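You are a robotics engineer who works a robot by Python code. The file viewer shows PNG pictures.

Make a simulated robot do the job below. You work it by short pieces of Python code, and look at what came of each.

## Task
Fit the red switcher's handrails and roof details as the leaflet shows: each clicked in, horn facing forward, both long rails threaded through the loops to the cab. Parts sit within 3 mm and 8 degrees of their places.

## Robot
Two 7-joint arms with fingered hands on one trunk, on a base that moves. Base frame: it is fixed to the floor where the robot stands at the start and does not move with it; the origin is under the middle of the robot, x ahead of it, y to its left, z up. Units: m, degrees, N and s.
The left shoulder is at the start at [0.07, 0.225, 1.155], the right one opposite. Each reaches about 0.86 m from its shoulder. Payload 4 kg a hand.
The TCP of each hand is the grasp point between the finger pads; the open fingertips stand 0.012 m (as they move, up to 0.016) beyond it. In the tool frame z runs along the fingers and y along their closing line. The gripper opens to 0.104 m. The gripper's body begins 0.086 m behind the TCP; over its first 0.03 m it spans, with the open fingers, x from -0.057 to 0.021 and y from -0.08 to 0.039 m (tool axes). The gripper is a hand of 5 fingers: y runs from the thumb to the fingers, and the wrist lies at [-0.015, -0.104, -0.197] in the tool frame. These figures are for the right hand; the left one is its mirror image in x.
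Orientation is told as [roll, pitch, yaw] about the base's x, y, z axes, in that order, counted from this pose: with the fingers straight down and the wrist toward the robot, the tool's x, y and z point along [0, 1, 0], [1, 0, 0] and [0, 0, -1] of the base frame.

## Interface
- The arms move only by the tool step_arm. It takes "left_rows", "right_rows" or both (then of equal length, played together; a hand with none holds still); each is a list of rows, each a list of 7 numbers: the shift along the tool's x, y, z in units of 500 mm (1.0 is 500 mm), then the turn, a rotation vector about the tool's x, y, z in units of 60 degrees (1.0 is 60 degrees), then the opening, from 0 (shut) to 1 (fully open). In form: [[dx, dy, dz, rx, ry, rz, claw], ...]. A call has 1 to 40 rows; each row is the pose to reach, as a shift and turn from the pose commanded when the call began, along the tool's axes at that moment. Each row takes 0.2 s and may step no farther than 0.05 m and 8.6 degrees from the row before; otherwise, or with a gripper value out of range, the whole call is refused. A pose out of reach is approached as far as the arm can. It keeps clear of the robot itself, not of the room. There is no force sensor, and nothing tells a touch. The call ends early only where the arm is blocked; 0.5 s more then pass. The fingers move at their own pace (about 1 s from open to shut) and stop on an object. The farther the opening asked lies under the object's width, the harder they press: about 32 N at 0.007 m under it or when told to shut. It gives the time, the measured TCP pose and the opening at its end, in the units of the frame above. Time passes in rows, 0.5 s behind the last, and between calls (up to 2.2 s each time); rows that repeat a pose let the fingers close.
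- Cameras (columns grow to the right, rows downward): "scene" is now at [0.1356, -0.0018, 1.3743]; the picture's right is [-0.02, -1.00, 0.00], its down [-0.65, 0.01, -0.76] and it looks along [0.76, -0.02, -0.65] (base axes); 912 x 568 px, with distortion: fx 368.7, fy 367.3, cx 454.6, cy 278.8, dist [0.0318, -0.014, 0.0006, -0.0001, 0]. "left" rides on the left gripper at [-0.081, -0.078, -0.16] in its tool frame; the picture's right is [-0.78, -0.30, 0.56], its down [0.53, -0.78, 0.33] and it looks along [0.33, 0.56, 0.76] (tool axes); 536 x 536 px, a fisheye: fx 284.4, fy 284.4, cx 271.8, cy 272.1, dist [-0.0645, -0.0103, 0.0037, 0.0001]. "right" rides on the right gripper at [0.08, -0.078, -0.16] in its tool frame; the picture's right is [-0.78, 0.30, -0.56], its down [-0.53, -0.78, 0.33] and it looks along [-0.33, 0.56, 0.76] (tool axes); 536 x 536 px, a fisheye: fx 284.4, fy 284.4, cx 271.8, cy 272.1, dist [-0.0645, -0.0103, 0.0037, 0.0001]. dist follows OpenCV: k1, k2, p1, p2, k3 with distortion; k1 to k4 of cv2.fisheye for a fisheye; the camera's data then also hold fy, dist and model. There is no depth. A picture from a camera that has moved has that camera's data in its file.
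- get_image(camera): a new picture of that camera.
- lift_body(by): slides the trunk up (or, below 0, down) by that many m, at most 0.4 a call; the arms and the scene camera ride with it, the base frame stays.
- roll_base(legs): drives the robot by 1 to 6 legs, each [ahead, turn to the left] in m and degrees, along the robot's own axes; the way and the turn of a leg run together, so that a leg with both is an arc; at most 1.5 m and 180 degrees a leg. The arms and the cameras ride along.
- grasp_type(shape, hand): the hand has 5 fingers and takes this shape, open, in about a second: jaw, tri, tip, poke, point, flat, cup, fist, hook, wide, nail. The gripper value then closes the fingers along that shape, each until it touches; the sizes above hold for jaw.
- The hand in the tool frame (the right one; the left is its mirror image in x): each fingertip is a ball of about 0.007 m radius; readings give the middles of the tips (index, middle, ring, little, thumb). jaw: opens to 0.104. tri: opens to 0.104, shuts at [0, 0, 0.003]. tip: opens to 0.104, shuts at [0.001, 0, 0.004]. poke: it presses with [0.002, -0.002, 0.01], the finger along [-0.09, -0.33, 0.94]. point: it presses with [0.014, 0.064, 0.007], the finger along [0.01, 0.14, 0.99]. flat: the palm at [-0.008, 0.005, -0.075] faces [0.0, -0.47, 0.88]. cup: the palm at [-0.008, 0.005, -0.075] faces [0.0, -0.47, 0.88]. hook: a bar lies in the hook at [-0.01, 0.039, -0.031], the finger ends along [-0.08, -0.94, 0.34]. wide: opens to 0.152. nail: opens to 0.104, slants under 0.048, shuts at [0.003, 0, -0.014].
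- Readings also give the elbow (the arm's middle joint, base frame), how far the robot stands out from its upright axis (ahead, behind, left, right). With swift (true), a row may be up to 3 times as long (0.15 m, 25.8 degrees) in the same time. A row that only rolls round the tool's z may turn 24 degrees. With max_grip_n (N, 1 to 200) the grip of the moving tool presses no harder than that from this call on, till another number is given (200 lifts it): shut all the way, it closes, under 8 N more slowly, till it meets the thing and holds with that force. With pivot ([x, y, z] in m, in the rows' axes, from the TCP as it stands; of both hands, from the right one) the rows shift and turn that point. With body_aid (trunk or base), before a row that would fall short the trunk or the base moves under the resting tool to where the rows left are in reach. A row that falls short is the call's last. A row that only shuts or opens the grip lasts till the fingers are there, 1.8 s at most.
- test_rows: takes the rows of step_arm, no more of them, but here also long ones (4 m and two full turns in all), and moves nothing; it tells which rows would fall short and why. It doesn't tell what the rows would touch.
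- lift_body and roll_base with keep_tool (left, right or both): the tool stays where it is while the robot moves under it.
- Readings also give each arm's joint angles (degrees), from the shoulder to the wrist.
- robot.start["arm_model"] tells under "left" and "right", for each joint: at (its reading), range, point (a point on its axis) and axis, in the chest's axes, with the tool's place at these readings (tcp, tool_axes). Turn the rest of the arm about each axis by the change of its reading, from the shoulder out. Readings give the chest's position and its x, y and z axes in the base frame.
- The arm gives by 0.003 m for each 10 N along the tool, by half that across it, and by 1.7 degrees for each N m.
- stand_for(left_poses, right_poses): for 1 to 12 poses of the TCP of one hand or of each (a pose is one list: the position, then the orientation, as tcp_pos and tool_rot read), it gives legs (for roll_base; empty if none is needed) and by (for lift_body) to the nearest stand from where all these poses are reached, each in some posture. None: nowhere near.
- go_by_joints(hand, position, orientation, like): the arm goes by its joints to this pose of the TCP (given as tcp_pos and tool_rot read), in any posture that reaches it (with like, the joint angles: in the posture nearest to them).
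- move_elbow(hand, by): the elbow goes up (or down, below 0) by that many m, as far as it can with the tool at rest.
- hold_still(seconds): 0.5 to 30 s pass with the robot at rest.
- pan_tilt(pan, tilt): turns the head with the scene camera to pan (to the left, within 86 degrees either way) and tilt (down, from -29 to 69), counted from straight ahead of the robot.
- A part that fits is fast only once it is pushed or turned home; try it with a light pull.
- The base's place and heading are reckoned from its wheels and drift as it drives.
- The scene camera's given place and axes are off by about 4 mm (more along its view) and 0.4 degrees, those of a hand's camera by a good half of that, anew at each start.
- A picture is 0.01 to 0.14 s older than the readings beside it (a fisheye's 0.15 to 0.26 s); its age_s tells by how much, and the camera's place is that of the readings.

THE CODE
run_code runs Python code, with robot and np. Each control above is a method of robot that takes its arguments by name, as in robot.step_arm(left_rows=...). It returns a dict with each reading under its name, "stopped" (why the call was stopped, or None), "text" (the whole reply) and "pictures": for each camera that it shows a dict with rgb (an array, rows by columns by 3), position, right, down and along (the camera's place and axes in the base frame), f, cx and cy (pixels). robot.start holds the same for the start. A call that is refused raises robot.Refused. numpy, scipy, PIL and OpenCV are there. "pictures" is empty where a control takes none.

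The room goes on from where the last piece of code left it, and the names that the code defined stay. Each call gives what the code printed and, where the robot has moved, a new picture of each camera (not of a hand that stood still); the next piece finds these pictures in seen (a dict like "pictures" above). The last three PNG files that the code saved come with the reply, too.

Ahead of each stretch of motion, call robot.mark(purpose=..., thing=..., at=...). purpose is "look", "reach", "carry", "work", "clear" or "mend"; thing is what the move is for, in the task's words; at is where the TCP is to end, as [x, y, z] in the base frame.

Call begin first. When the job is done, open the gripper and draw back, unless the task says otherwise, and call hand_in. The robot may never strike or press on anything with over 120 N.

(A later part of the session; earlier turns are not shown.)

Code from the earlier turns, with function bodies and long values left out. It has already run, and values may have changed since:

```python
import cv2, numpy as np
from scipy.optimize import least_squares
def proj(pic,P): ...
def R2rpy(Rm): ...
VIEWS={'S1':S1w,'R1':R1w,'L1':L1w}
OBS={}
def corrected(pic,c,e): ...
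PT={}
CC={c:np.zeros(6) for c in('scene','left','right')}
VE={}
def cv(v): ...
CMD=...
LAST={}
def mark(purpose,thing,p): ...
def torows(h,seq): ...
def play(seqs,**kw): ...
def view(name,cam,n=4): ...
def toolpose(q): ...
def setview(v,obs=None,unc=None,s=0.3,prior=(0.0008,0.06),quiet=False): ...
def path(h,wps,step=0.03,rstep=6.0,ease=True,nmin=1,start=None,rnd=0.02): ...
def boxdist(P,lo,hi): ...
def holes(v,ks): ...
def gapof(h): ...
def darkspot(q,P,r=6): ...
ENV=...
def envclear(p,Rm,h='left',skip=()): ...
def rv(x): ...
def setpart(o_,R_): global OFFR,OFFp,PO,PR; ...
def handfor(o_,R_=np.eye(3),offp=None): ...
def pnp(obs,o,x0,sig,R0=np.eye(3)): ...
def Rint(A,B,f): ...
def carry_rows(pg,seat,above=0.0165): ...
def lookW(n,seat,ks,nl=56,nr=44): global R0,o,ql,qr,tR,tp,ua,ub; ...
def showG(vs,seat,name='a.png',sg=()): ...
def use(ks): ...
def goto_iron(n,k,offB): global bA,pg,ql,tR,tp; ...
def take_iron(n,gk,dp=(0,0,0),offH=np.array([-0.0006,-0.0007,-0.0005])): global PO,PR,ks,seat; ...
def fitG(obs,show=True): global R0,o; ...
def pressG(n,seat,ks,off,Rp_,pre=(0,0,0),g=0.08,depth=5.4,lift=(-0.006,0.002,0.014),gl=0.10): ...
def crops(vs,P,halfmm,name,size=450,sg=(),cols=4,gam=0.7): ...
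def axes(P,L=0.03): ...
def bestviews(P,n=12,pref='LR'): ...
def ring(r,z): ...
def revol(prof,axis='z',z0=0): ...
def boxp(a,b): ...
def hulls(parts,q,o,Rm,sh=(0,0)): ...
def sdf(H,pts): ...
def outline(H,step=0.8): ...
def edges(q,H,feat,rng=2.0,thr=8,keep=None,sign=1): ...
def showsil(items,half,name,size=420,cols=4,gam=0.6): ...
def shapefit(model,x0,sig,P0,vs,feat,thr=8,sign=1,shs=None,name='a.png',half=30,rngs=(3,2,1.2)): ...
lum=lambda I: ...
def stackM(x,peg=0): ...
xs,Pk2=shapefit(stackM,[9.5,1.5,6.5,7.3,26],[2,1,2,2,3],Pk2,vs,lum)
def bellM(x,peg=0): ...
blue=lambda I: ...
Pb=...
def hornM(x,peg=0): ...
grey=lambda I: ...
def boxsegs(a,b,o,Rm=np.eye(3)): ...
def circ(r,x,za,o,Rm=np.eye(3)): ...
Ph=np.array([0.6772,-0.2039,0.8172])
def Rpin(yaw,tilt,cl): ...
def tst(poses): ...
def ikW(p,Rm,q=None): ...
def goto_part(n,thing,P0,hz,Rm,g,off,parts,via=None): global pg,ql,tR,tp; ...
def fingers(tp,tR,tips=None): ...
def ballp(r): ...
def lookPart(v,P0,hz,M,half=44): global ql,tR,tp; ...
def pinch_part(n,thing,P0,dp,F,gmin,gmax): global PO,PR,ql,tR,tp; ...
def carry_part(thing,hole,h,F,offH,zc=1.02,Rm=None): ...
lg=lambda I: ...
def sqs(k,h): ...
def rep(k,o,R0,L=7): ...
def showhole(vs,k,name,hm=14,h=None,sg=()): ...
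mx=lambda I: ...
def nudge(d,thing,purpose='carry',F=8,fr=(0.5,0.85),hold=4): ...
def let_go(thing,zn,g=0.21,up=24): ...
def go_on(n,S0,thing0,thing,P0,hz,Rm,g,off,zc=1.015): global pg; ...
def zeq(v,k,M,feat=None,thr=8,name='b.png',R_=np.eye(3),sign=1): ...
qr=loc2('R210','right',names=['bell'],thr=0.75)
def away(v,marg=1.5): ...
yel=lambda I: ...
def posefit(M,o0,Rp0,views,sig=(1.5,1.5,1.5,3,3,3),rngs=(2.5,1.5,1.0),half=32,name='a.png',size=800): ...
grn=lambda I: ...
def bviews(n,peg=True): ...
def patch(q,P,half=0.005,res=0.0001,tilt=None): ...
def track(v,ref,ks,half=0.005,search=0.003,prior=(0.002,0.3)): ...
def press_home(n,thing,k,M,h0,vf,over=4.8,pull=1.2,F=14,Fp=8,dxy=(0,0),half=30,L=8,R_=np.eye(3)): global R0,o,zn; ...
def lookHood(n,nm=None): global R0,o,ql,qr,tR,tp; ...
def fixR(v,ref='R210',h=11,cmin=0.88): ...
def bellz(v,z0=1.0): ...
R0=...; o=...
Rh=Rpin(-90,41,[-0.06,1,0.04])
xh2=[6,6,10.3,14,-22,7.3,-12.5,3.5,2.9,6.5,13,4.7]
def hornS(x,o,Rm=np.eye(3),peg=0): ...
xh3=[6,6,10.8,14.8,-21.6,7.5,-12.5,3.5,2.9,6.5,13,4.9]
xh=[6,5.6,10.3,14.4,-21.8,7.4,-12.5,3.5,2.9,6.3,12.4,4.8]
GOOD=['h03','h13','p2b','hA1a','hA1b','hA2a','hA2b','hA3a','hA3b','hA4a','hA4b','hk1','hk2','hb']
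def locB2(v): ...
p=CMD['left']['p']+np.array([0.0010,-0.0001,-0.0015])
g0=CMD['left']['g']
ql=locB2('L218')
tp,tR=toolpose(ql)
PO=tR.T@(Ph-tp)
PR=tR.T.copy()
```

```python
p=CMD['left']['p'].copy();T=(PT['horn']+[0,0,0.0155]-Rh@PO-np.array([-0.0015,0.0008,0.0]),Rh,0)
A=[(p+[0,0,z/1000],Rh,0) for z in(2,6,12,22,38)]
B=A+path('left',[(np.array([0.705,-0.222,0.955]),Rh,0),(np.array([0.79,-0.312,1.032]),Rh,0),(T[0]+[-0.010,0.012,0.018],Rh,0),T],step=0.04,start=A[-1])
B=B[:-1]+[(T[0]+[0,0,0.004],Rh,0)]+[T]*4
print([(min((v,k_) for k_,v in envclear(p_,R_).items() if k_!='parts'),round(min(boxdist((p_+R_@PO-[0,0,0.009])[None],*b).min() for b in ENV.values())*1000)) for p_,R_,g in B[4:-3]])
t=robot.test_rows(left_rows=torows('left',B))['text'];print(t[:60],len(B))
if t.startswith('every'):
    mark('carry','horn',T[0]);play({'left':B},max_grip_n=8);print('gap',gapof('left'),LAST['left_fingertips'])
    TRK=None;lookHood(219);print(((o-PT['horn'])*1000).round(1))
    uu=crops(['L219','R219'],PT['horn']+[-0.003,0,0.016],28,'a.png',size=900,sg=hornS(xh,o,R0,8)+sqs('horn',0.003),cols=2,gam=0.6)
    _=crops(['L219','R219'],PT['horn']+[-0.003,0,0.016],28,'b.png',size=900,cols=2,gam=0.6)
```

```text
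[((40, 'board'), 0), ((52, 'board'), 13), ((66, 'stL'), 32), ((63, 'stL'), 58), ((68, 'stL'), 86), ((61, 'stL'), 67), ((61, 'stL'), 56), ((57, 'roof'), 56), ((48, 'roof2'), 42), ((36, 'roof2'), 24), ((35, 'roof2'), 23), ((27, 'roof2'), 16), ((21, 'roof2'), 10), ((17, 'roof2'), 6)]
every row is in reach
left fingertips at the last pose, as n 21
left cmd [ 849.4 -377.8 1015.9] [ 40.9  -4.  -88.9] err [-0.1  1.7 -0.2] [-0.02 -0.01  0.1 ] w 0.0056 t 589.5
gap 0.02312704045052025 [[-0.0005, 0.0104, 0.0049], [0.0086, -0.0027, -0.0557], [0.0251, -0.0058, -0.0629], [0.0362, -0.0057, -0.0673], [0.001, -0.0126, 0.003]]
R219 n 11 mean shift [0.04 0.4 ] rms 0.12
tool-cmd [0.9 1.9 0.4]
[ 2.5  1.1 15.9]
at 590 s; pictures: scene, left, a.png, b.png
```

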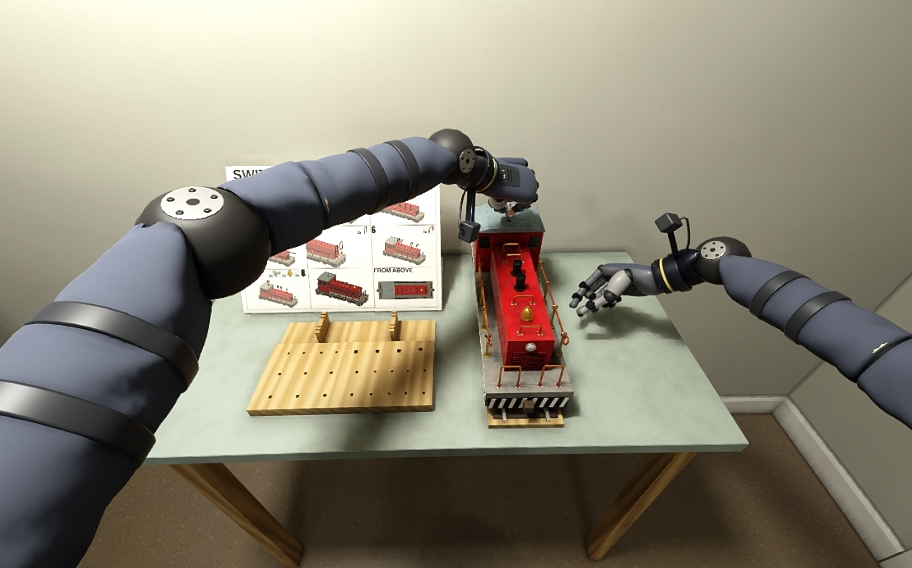

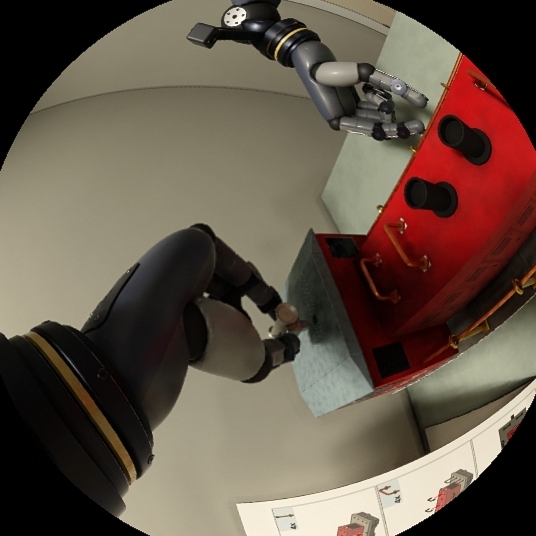

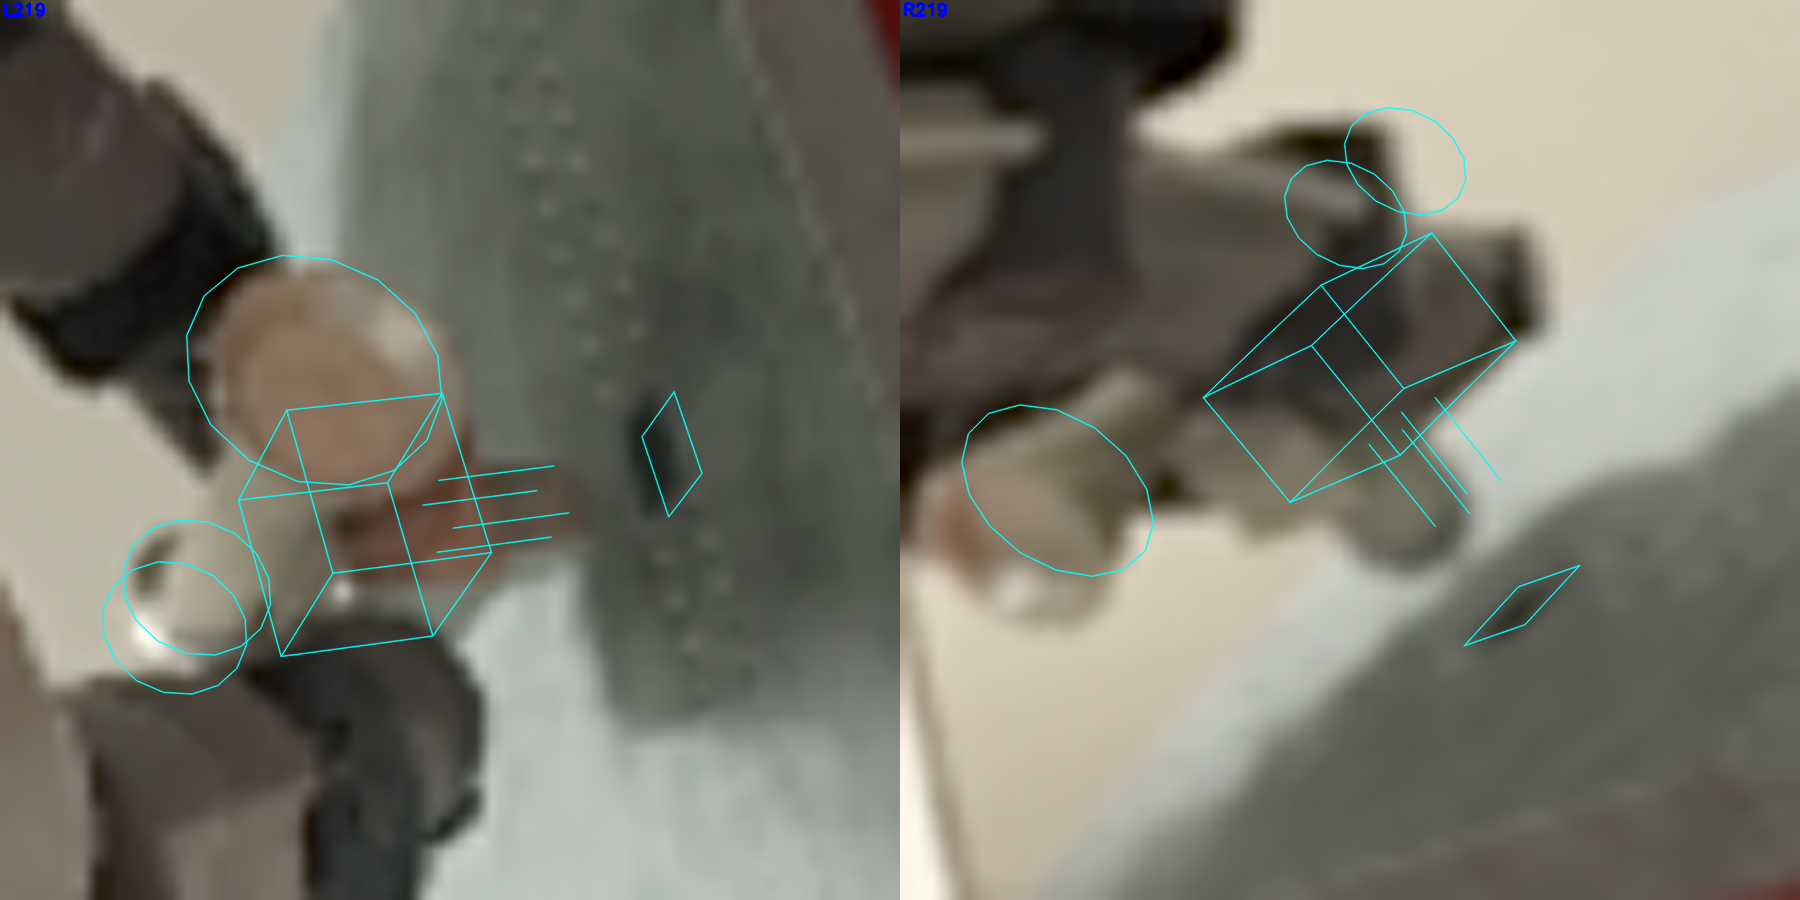

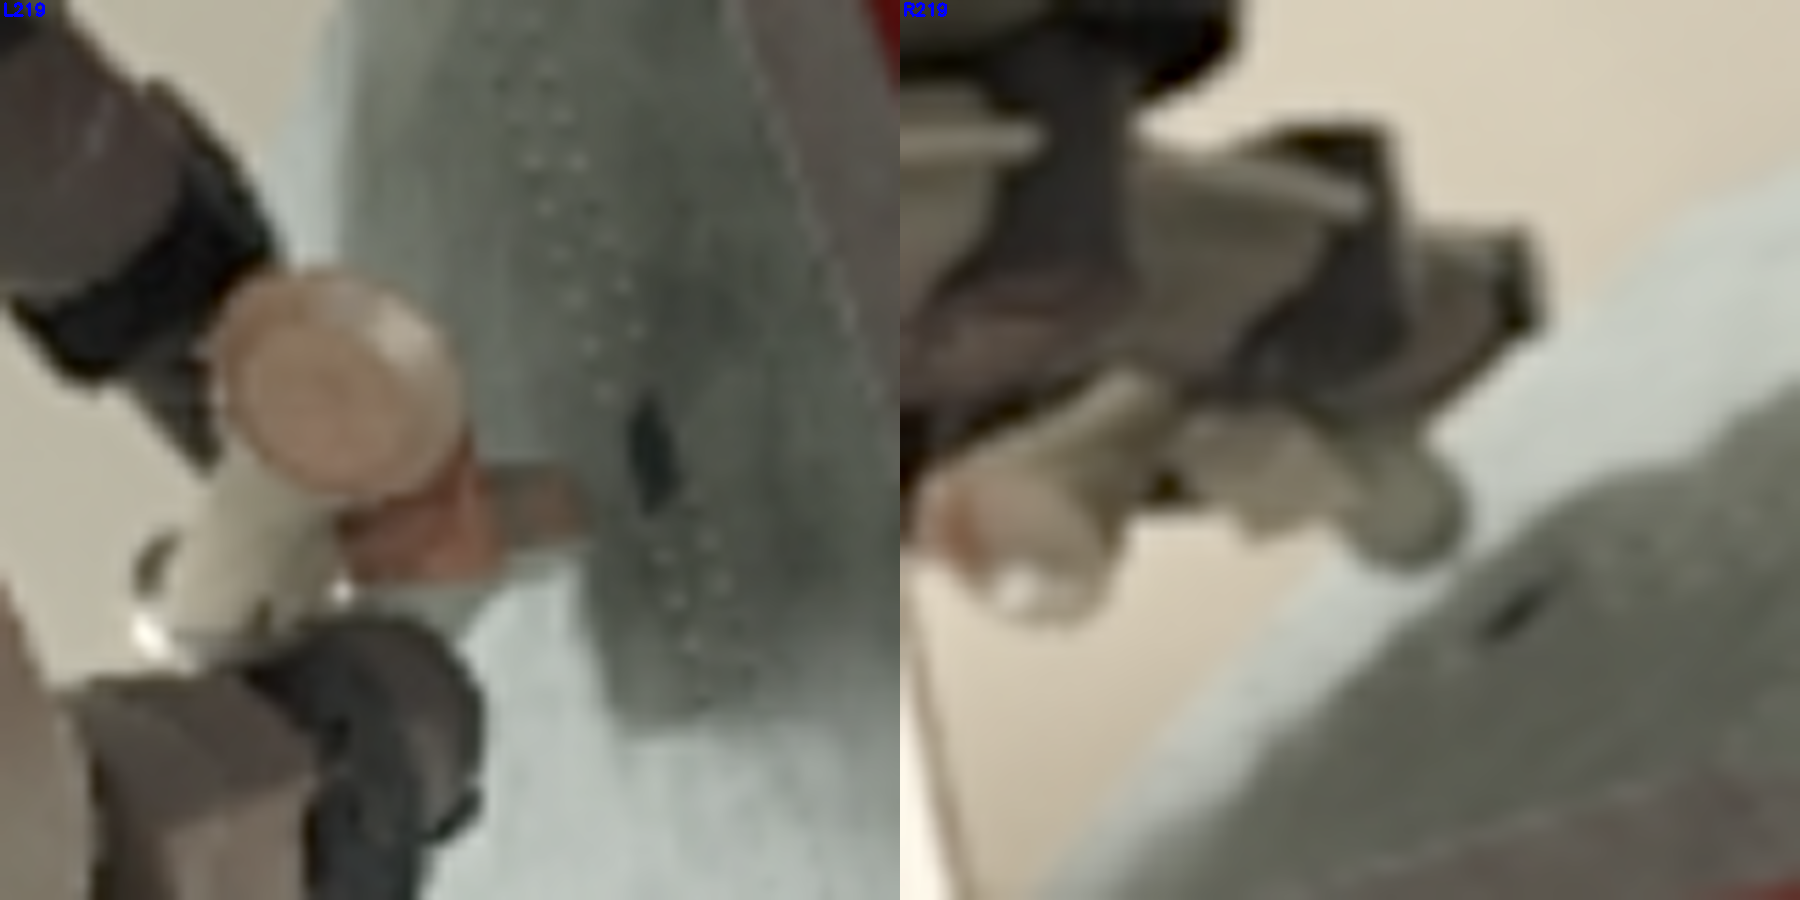

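```python
def locH(v,hole=None):
    pic=VIEWS[v];e=VE.get(v,np.zeros(6)).copy();M=stackM(xs);Q=lambda e:corrected(pic,CC['left'],e)
    for rng in(5,2.5,1.5):
        Es=[edges(Q(e),hulls(M,Q(e),PT[k],np.eye(3)),mx,rng,8)[::2] for k in('st1','st2')]
        def f(y):
            e_=(y-10)/1000;q=Q(e_);r=np.concatenate([(sdf(hulls(M,q,PT[k],np.eye(3)),E)-0.15)/0.7 for k,E in zip(('st1','st2'),Es)]);r=np.sign(r)*np.sqrt(np.log1p(r*r))*0.6
            return np.r_[r,(proj(q,PT['horn'])[0]-hole)/0.15 if hole is not None else [],e_[:3]/np.radians(0.2),e_[3:]/0.002]
        e=(least_squares(f,e*1000+10,diff_step=3e-3,max_nfev=12).x-10)/1000
    VE[v]=e;q=cv(v);print(v,np.degrees(e[:3]).round(2),(e[3:]*1000).round(1),'hole res',None if hole is None else (proj(q,PT['horn'])[0]-hole).round(2))
    return [(v,hulls(M,q,PT[k],np.eye(3)),E) for k,E in zip(('st1','st2'),Es)]
ua,ub=uu['L219'],uu['R219'];its=locH('L219',ua(653,455));showsil(its,45,'c.png',size=500,cols=2)
print('R hole res',(proj(qr,PT['horn'])[0]-ub(615,612)).round(2))
ql=cv('L219');tp,tR=toolpose(ql);print('tool-cmd',((tp-CMD['left']['p'])*1000).round(1));o0=tp+tR@PO;Rp0=tR@PR
dR=proj(qr,PT['horn'])[0]-ub(615,612);ub2=lambda x,y:ub(x,y)+dR
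MO=[-21.8,0,14.7];PT8=[0,0,-8];AX=([0,0,0],[0,0,-8])
obs=[(ql,MO,ua(340,383),0.3),(ql,[-6,5.6,0],ua(507,574),0.6),(ql,[-6,5.6,10.3],ua(350,592),0.8),(ql,PT8,ua(570,506),0.6),(ql,AX,ua(535,508),0.3),(ql,[6.3,0,14.7],ua(205,588),0.7),
(qr,MO,ub2(117,545),0.4),(qr,PT8,ub2(522,530),0.5),(qr,AX,ub2(500,500),0.35),(qr,[-6,5.6,0],ub2(357,546),0.7)]
x=pnp(obs,o0,np.zeros(6),np.array([2,2,2,3,6,4]),Rp0);o=o0+x[:3]/1000;R0=rv(x[3:])@Rp0;rep('horn',o,R0,8);print('in tool',(tR.T@(o-tp)*1000).round(1))
_=crops(['L219','R219'],PT['horn']+[-0.003,0,0.016],28,'a.png',size=900,sg=hornS(xh,o,R0,8)+sqs('horn',0.003),cols=2,gam=0.6)
```

```text
L219 [-0.03 -0.1   0.06] [-1.9  0.9 -0.8] hole res [-0.05  0.01]
R hole res [ 0.42 -0.48]
tool-cmd [-0.8  2.8 -0. ]
pnp [-0.33  0.68 -0.57 -0.31 -1.43 -1.91] sd [0.21 0.19 0.25 1.12 0.62 0.99] res [-0.5  0.2 -0.  -1.7 -0.  -1.1 -0.9  0.3 -1.1 -0.3  0.2 -0.6  0.6  2.1  1.8  0.   0.2  0. ]
base [ 0.44  2.68 14.94] peg tip [0.65 2.61 6.94] rot [-0.5 -1.6 -2. ]
in tool [-6.4  0.3 12.7]
at 590 s; pictures: c.png, a.png
```

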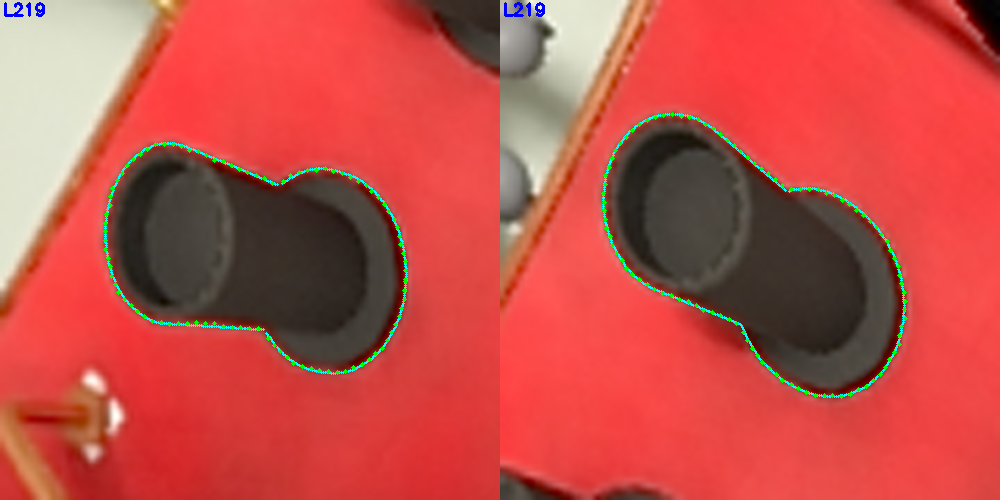

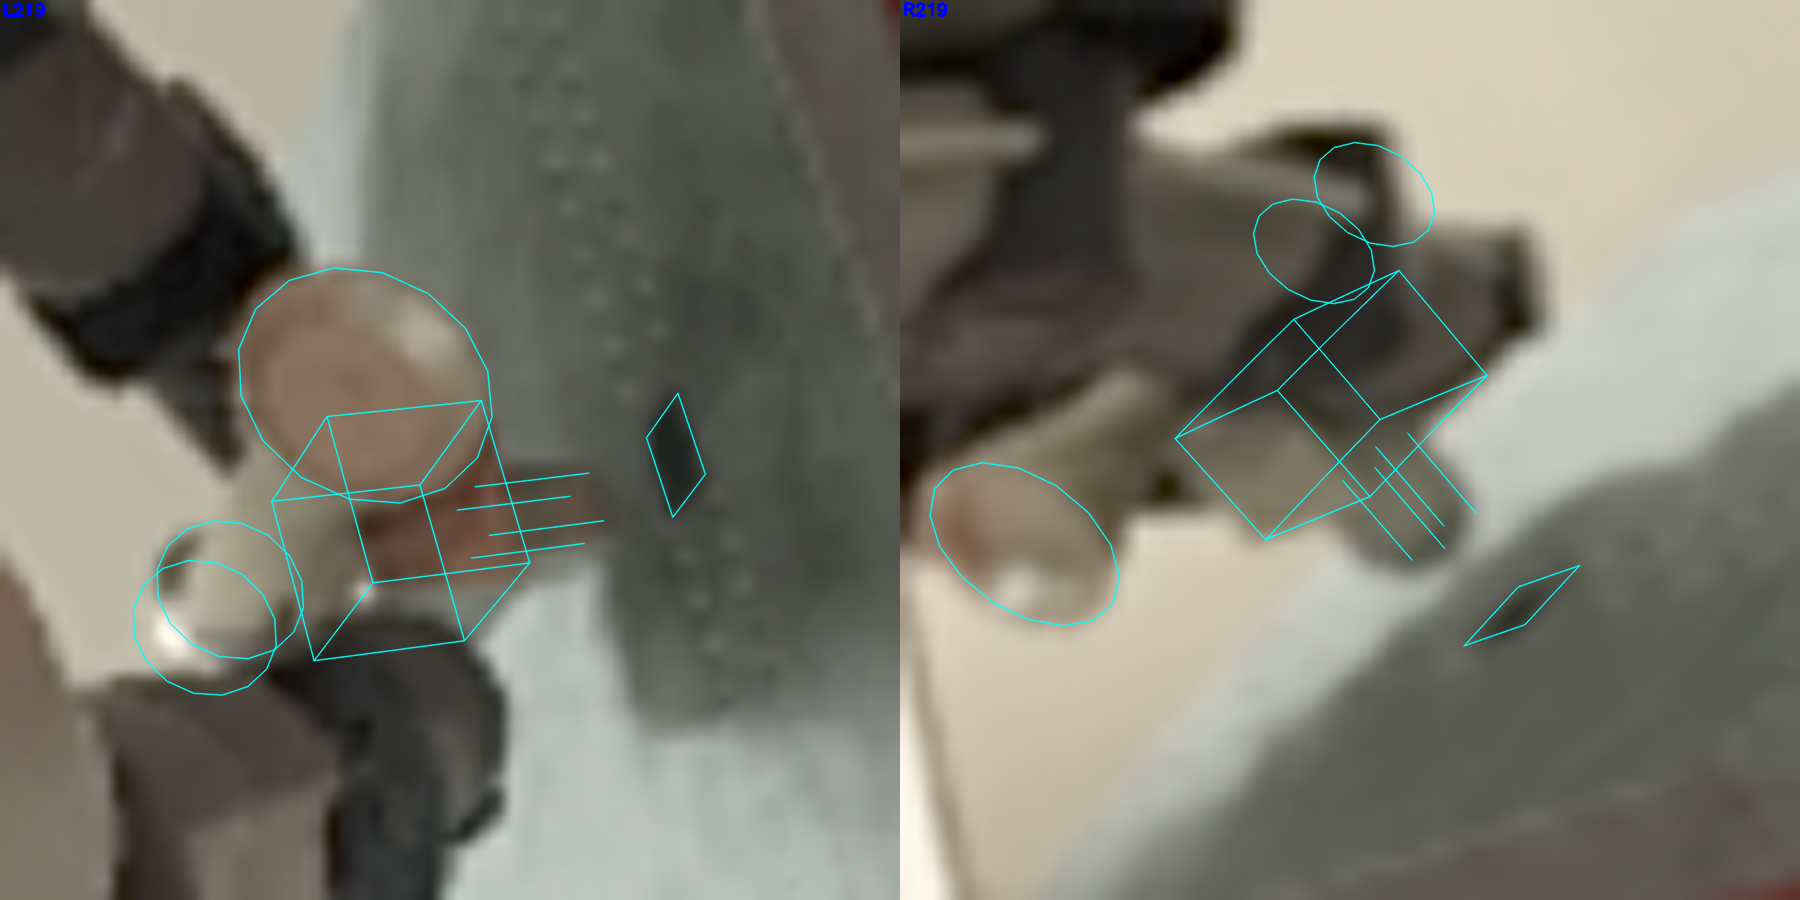

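```python
setpart(o,R0);T=handfor(PT['horn']+[0,0,0.0100],rv([-0.2,-0.5,-0.4]));p0=CMD['left']['p'].copy();Rc=CMD['left']['R'].copy();print(((T[0]-p0)*1000).round(2),R2rpy(T[1]).round(1))
d=T[0]-p0;S=[(p0+d*[0.7,0.7,0.35],Rint(Rc,T[1],0.6),0),(p0+d*[1,1,0.75],T[1],0)]+[T]*4
mark('carry','horn',T[0]);play({'left':S},max_grip_n=8)
def lookHorn(n,hm=24):
    global ql,qr,tp,tR,o,R0,ua,ub
    view('L%d'%n,'left',6);view('R%d'%n,'right',6);fixR('R%d'%n);VE['R%d'%n]=VE['R%d'%n].copy();qr=cv('R%d'%n)
    locH('L%d'%n);ql=cv('L%d'%n);tp,tR=toolpose(ql);print('tool-cmd',((tp-CMD['left']['p'])*1000).round(1));o=tp+tR@PO;R0=tR@PR;rep('horn',o,R0,8)
    vs=['L%d'%n,'R%d'%n];P=PT['horn']+[-0.003,0,0.011]
    uu=crops(vs,P,hm,'a.png',size=900,sg=hornS(xh,o,R0)+boxsegs((-2.6,-2.6,-8),(2.6,2.6,0),o,R0)+sqs('horn',0.003),cols=2,gam=0.6);crops(vs,P,hm,'b.png',size=900,cols=2,gam=0.6);ua,ub=uu[vs[0]],uu[vs[1]]
lookHorn(220)
```

```text
[-0.21 -2.85 -4.87] [ 39.8  -3.6 -87.2]
left cmd [ 849.2 -380.6 1011. ] [ 39.8  -3.6 -87.2] err [-0.5  0.3  1. ] [ 0.25 -0.16  0.02] w 0.0056 t 590.8
R220 n 11 mean shift [-0.01  0.5 ] rms 0.13
L220 [-0.02  0.01 -0.02] [-1.4  0.3 -0.2] hole res None
tool-cmd [-0.5  2.3 -0.3]
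base [ 0.25 -0.51  9.73] peg tip [ 0.32 -0.53  1.73] rot [-0.1 -0.5 -0.5]
at 591 s; pictures: scene, left, a.png, b.png
```

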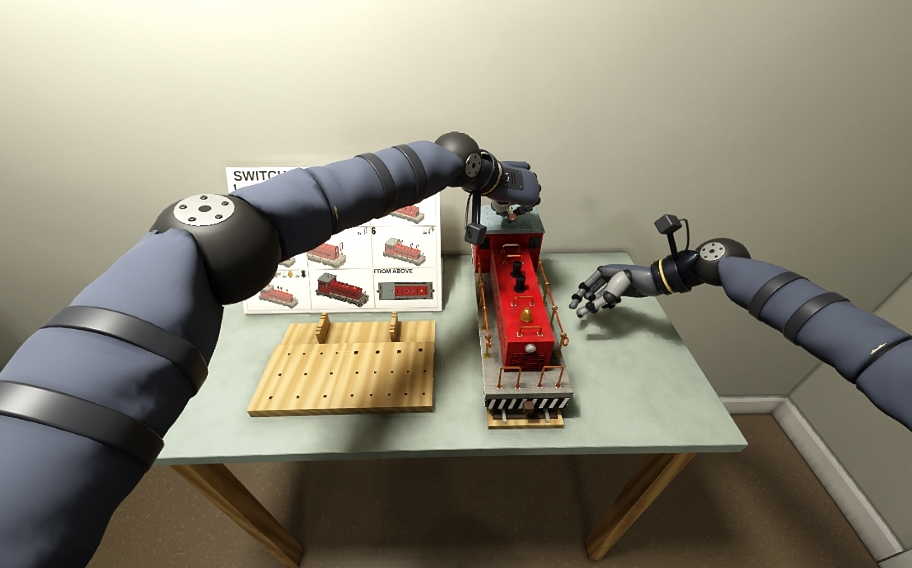

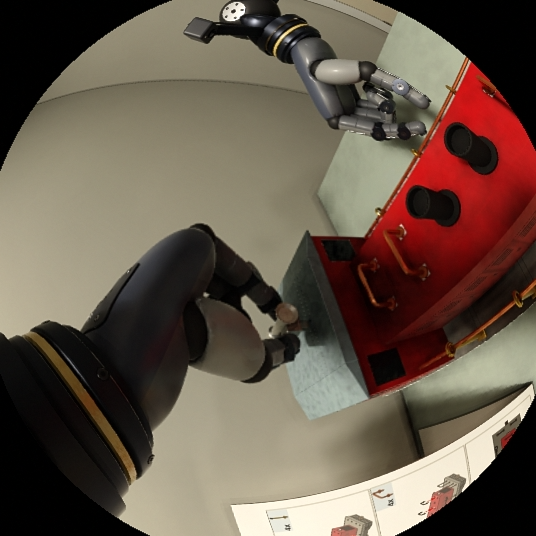

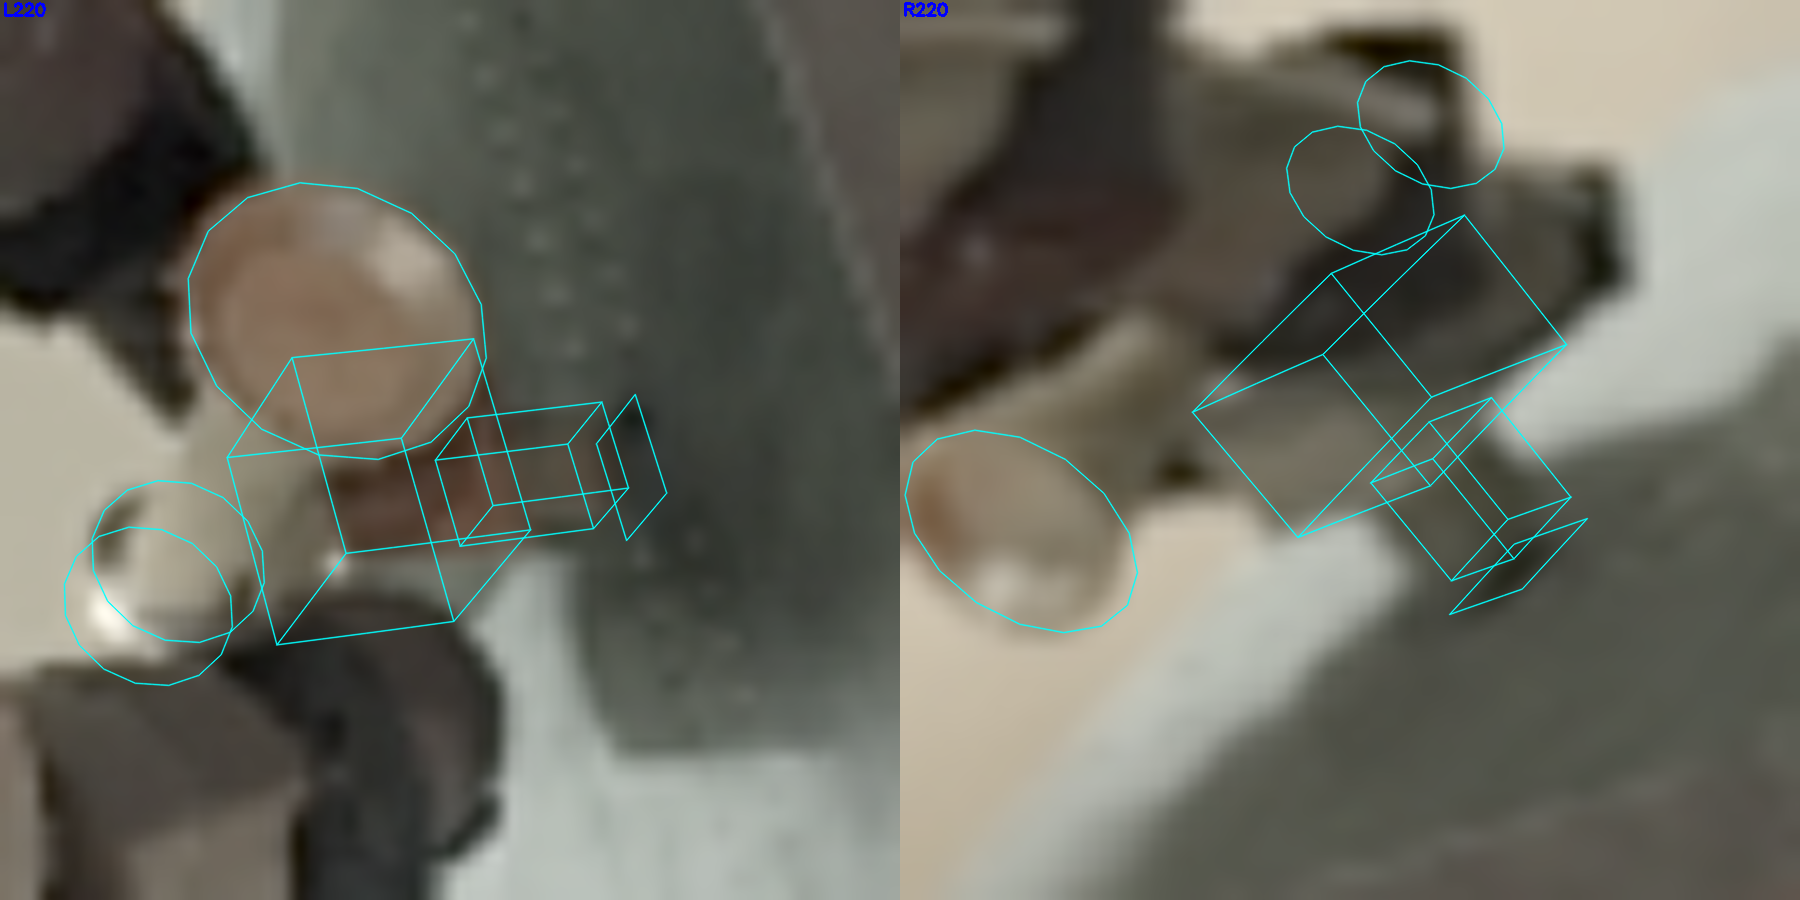

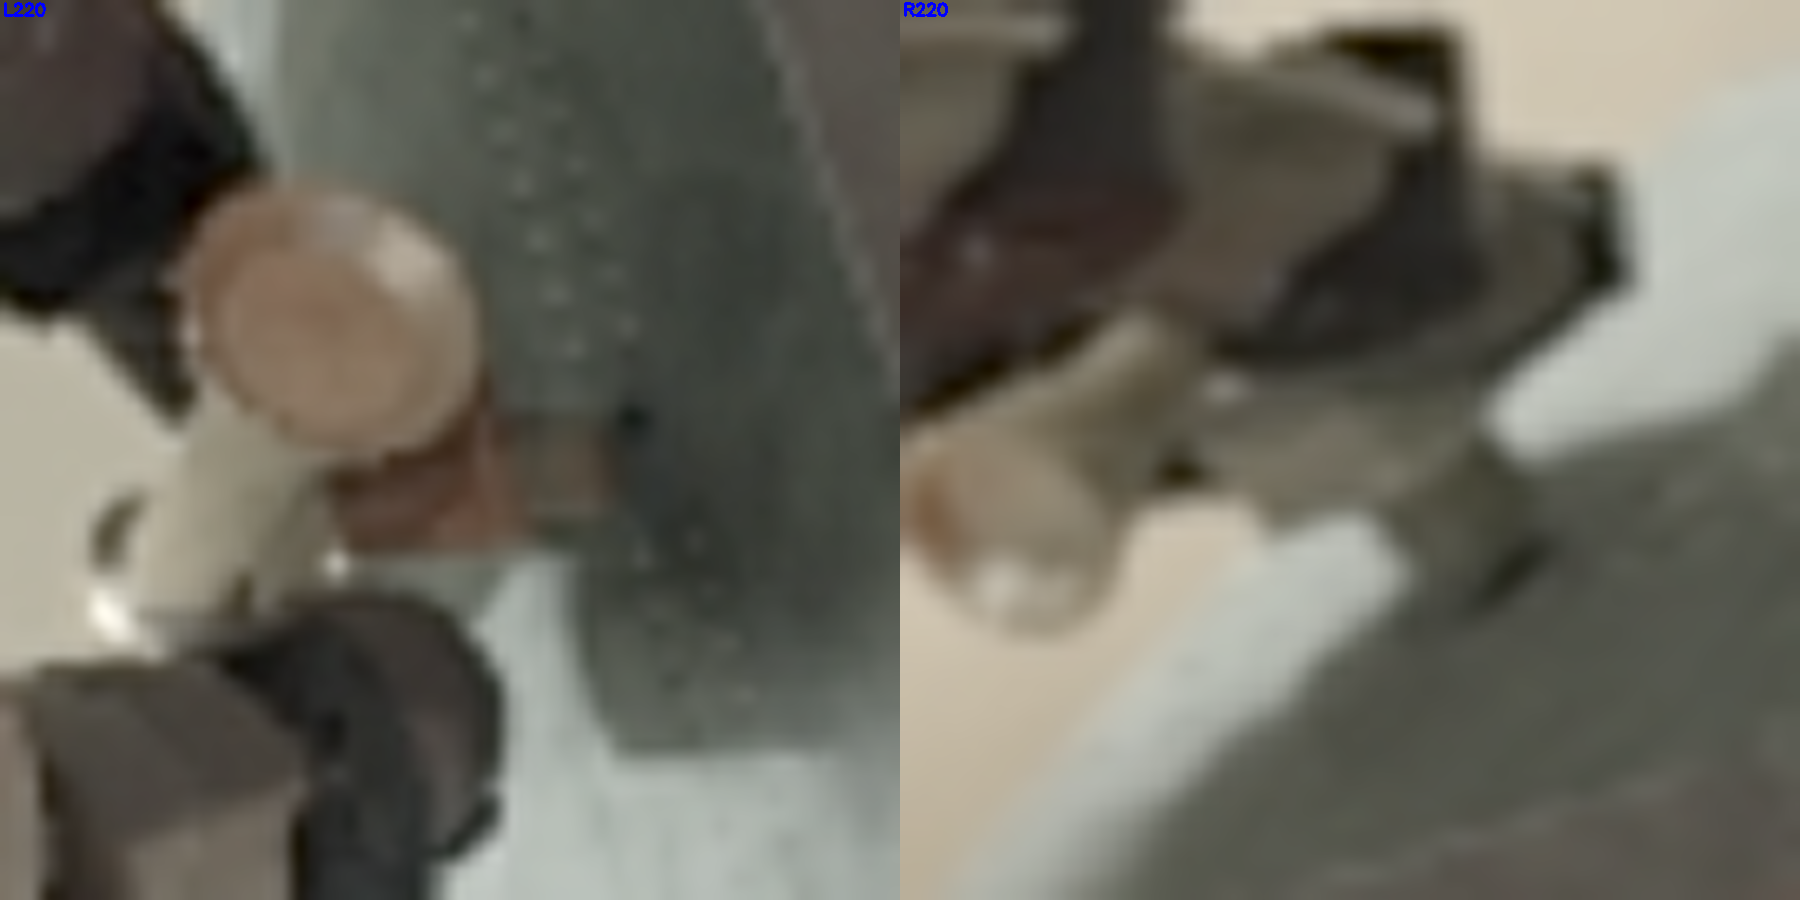

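```python
nudge([-0.15,0.15,-6.2],'horn',fr=(0.2,0.4,0.7));lookHorn(221)
```

```text
left cmd [ 849.  -380.5 1004.8] [ 39.8  -3.6 -87.2] err [ 0.2  0.  -0.2] [ 0.15 -0.17  0.02] w 0.0056 t 592.3
R221 n 11 mean shift [0.06 0.36] rms 0.17
L221 [-0.02 -0.01 -0.03] [-1.2 -0.4 -0.3] hole res None
tool-cmd [-0.8  1.8 -0.5]
base [-0.18 -0.88  3.28] peg tip [-0.12 -0.89 -4.72] rot [-0.1 -0.5 -0.6]
at 592 s; pictures: scene, left, a.png, b.png
```

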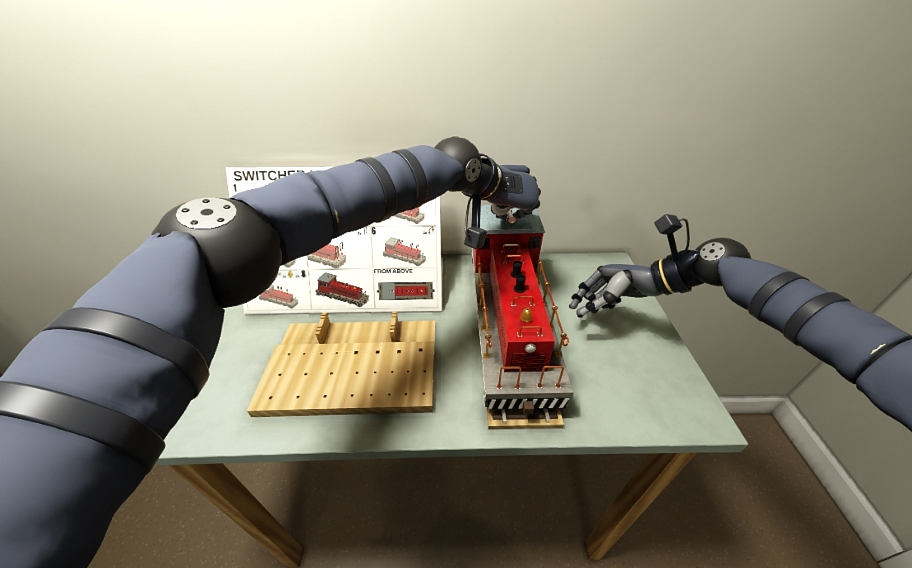

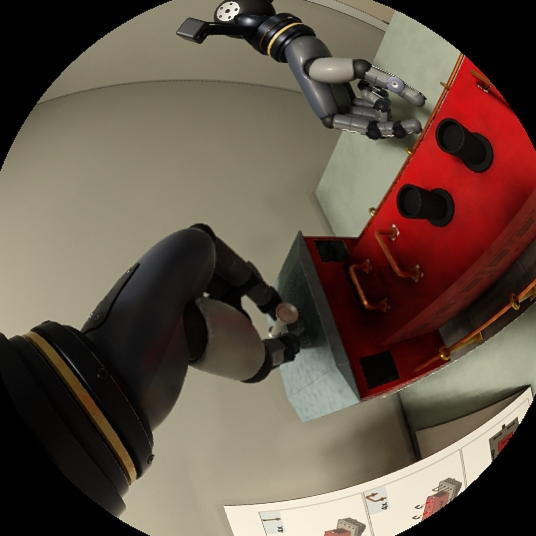

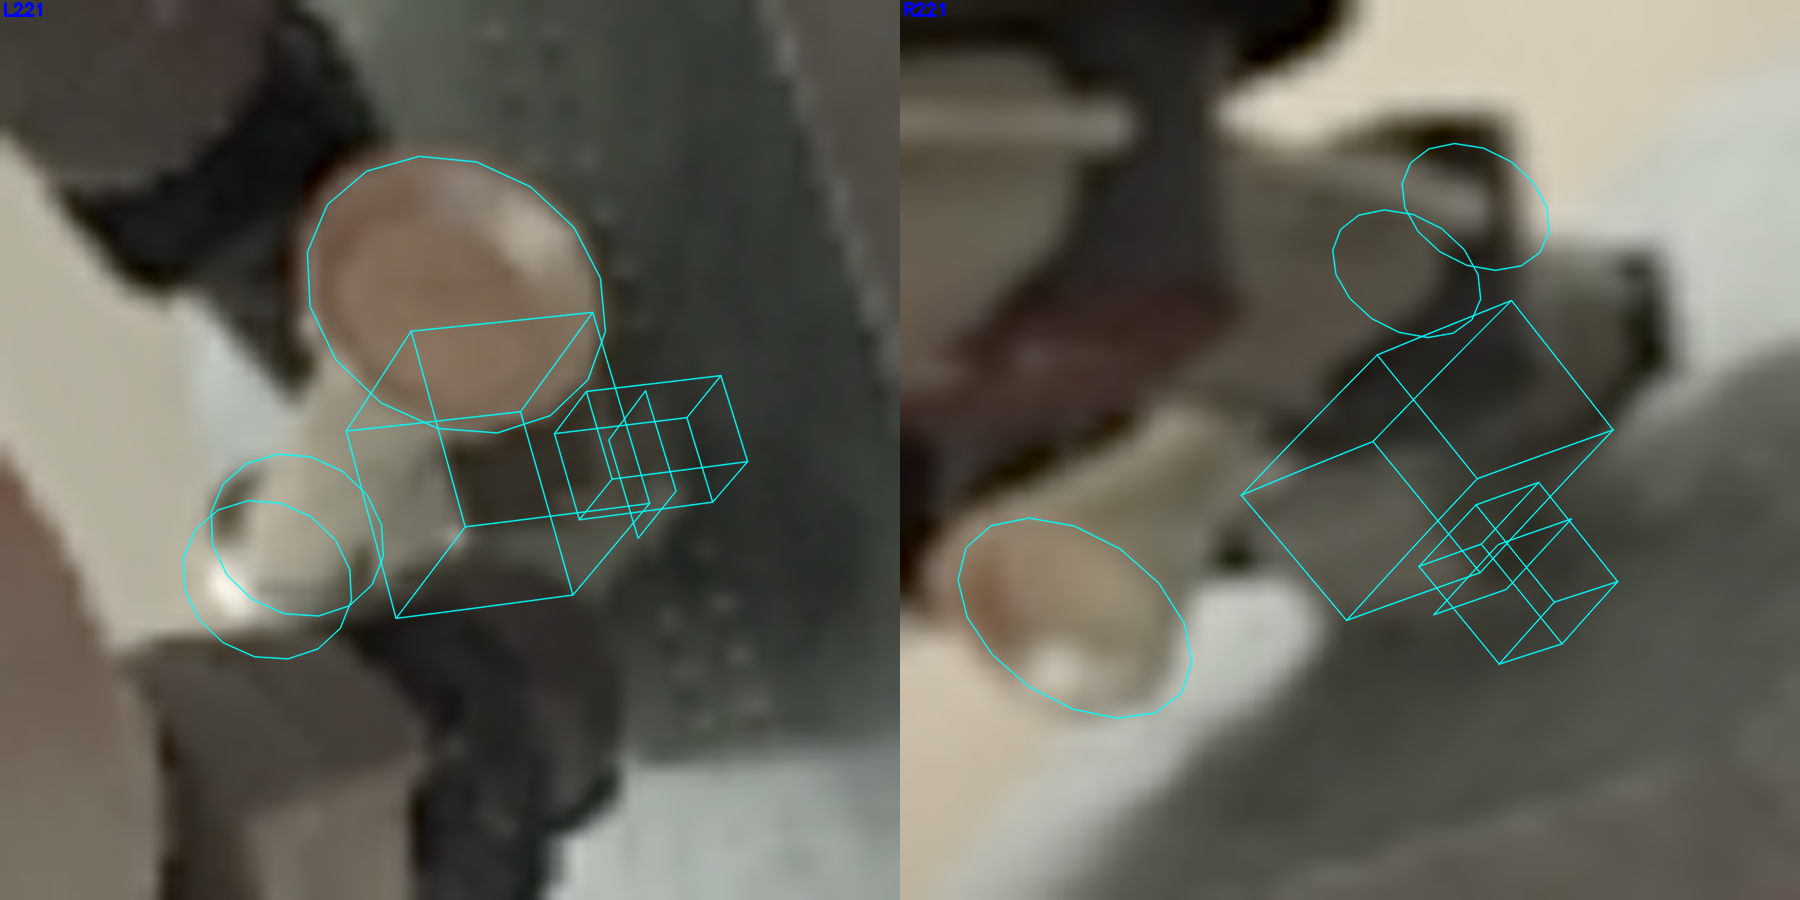

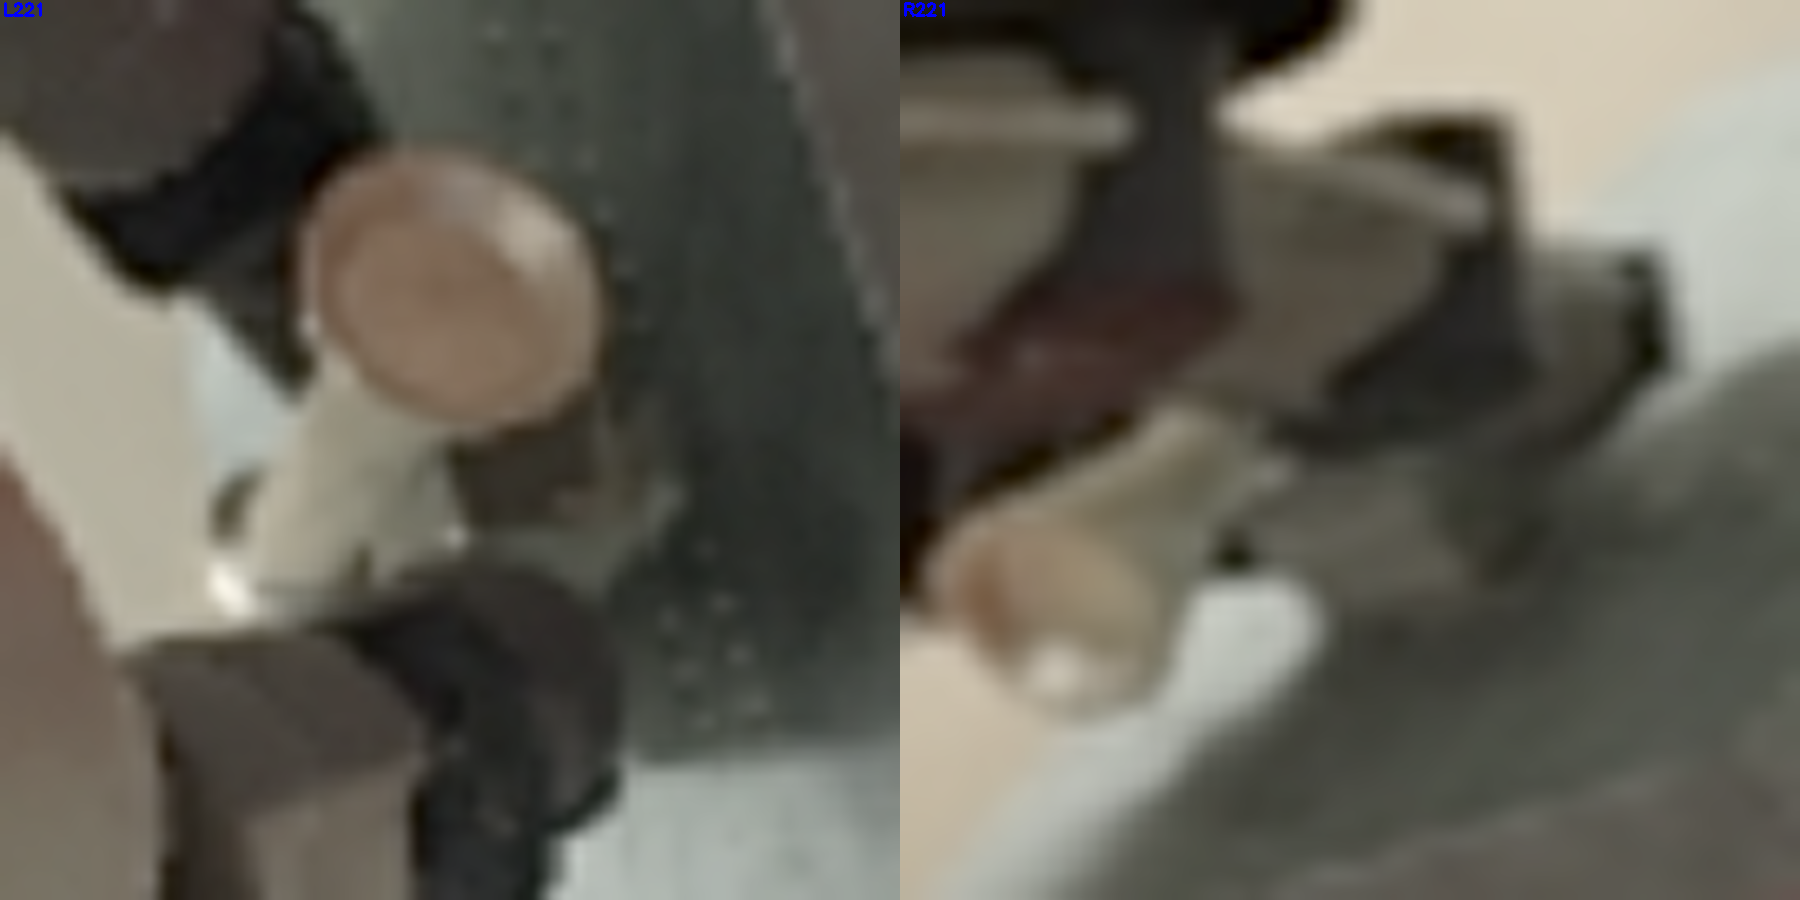

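```python
p0=CMD['left']['p'].copy();Rm=CMD['left']['R'].copy();zn=p0[2]-0.0033;over=5.2
S=[(np.r_[p0[0]+max(0,-z)/over*0.0005,p0[1]+0.0003,zn+z/1000],Rm,0) for z in(2,0.3,-2.3,-4.4,-over,-over,-over,-over)]
mark('work','horn',S[-1][0]);play({'left':S},max_grip_n=13);print(gapof('left'),LAST['left_fingertips']);lookHorn(222)
vs=['L222','R222'];P=PT['horn']+[-0.003,0,0.011];_=crops(vs,P,24,'a.png',size=900,sg=hornS(xh,PT['horn']),cols=2,gam=0.6)
```

```text
left cmd [ 849.5 -380.2  996.3] [ 39.8  -3.6 -87.2] err [3.3 0.7 7.9] [-0.71 -0.91  0.27] w 0.0054 t 594.4
0.022140912356991973 [[-0.0073, 0.0091, 0.0043], [0.0081, -0.0025, -0.0579], [0.0248, -0.0041, -0.066], [0.037, -0.0044, -0.0703], [-0.0022, -0.0124, 0.0029]]
R222 n 11 mean shift [-0.21  0.18] rms 0.17
L222 [ 0.01 -0.01  0.04] [-2.3 -1.4 -1.3] hole res None
tool-cmd [3.2 1.8 7.9]
base [ 4.51 -0.67  3.28] peg tip [ 4.68 -0.8  -4.72] rot [-1.  -1.2 -0.3]
at 594 s; pictures: scene, left, b.png, a.png
```

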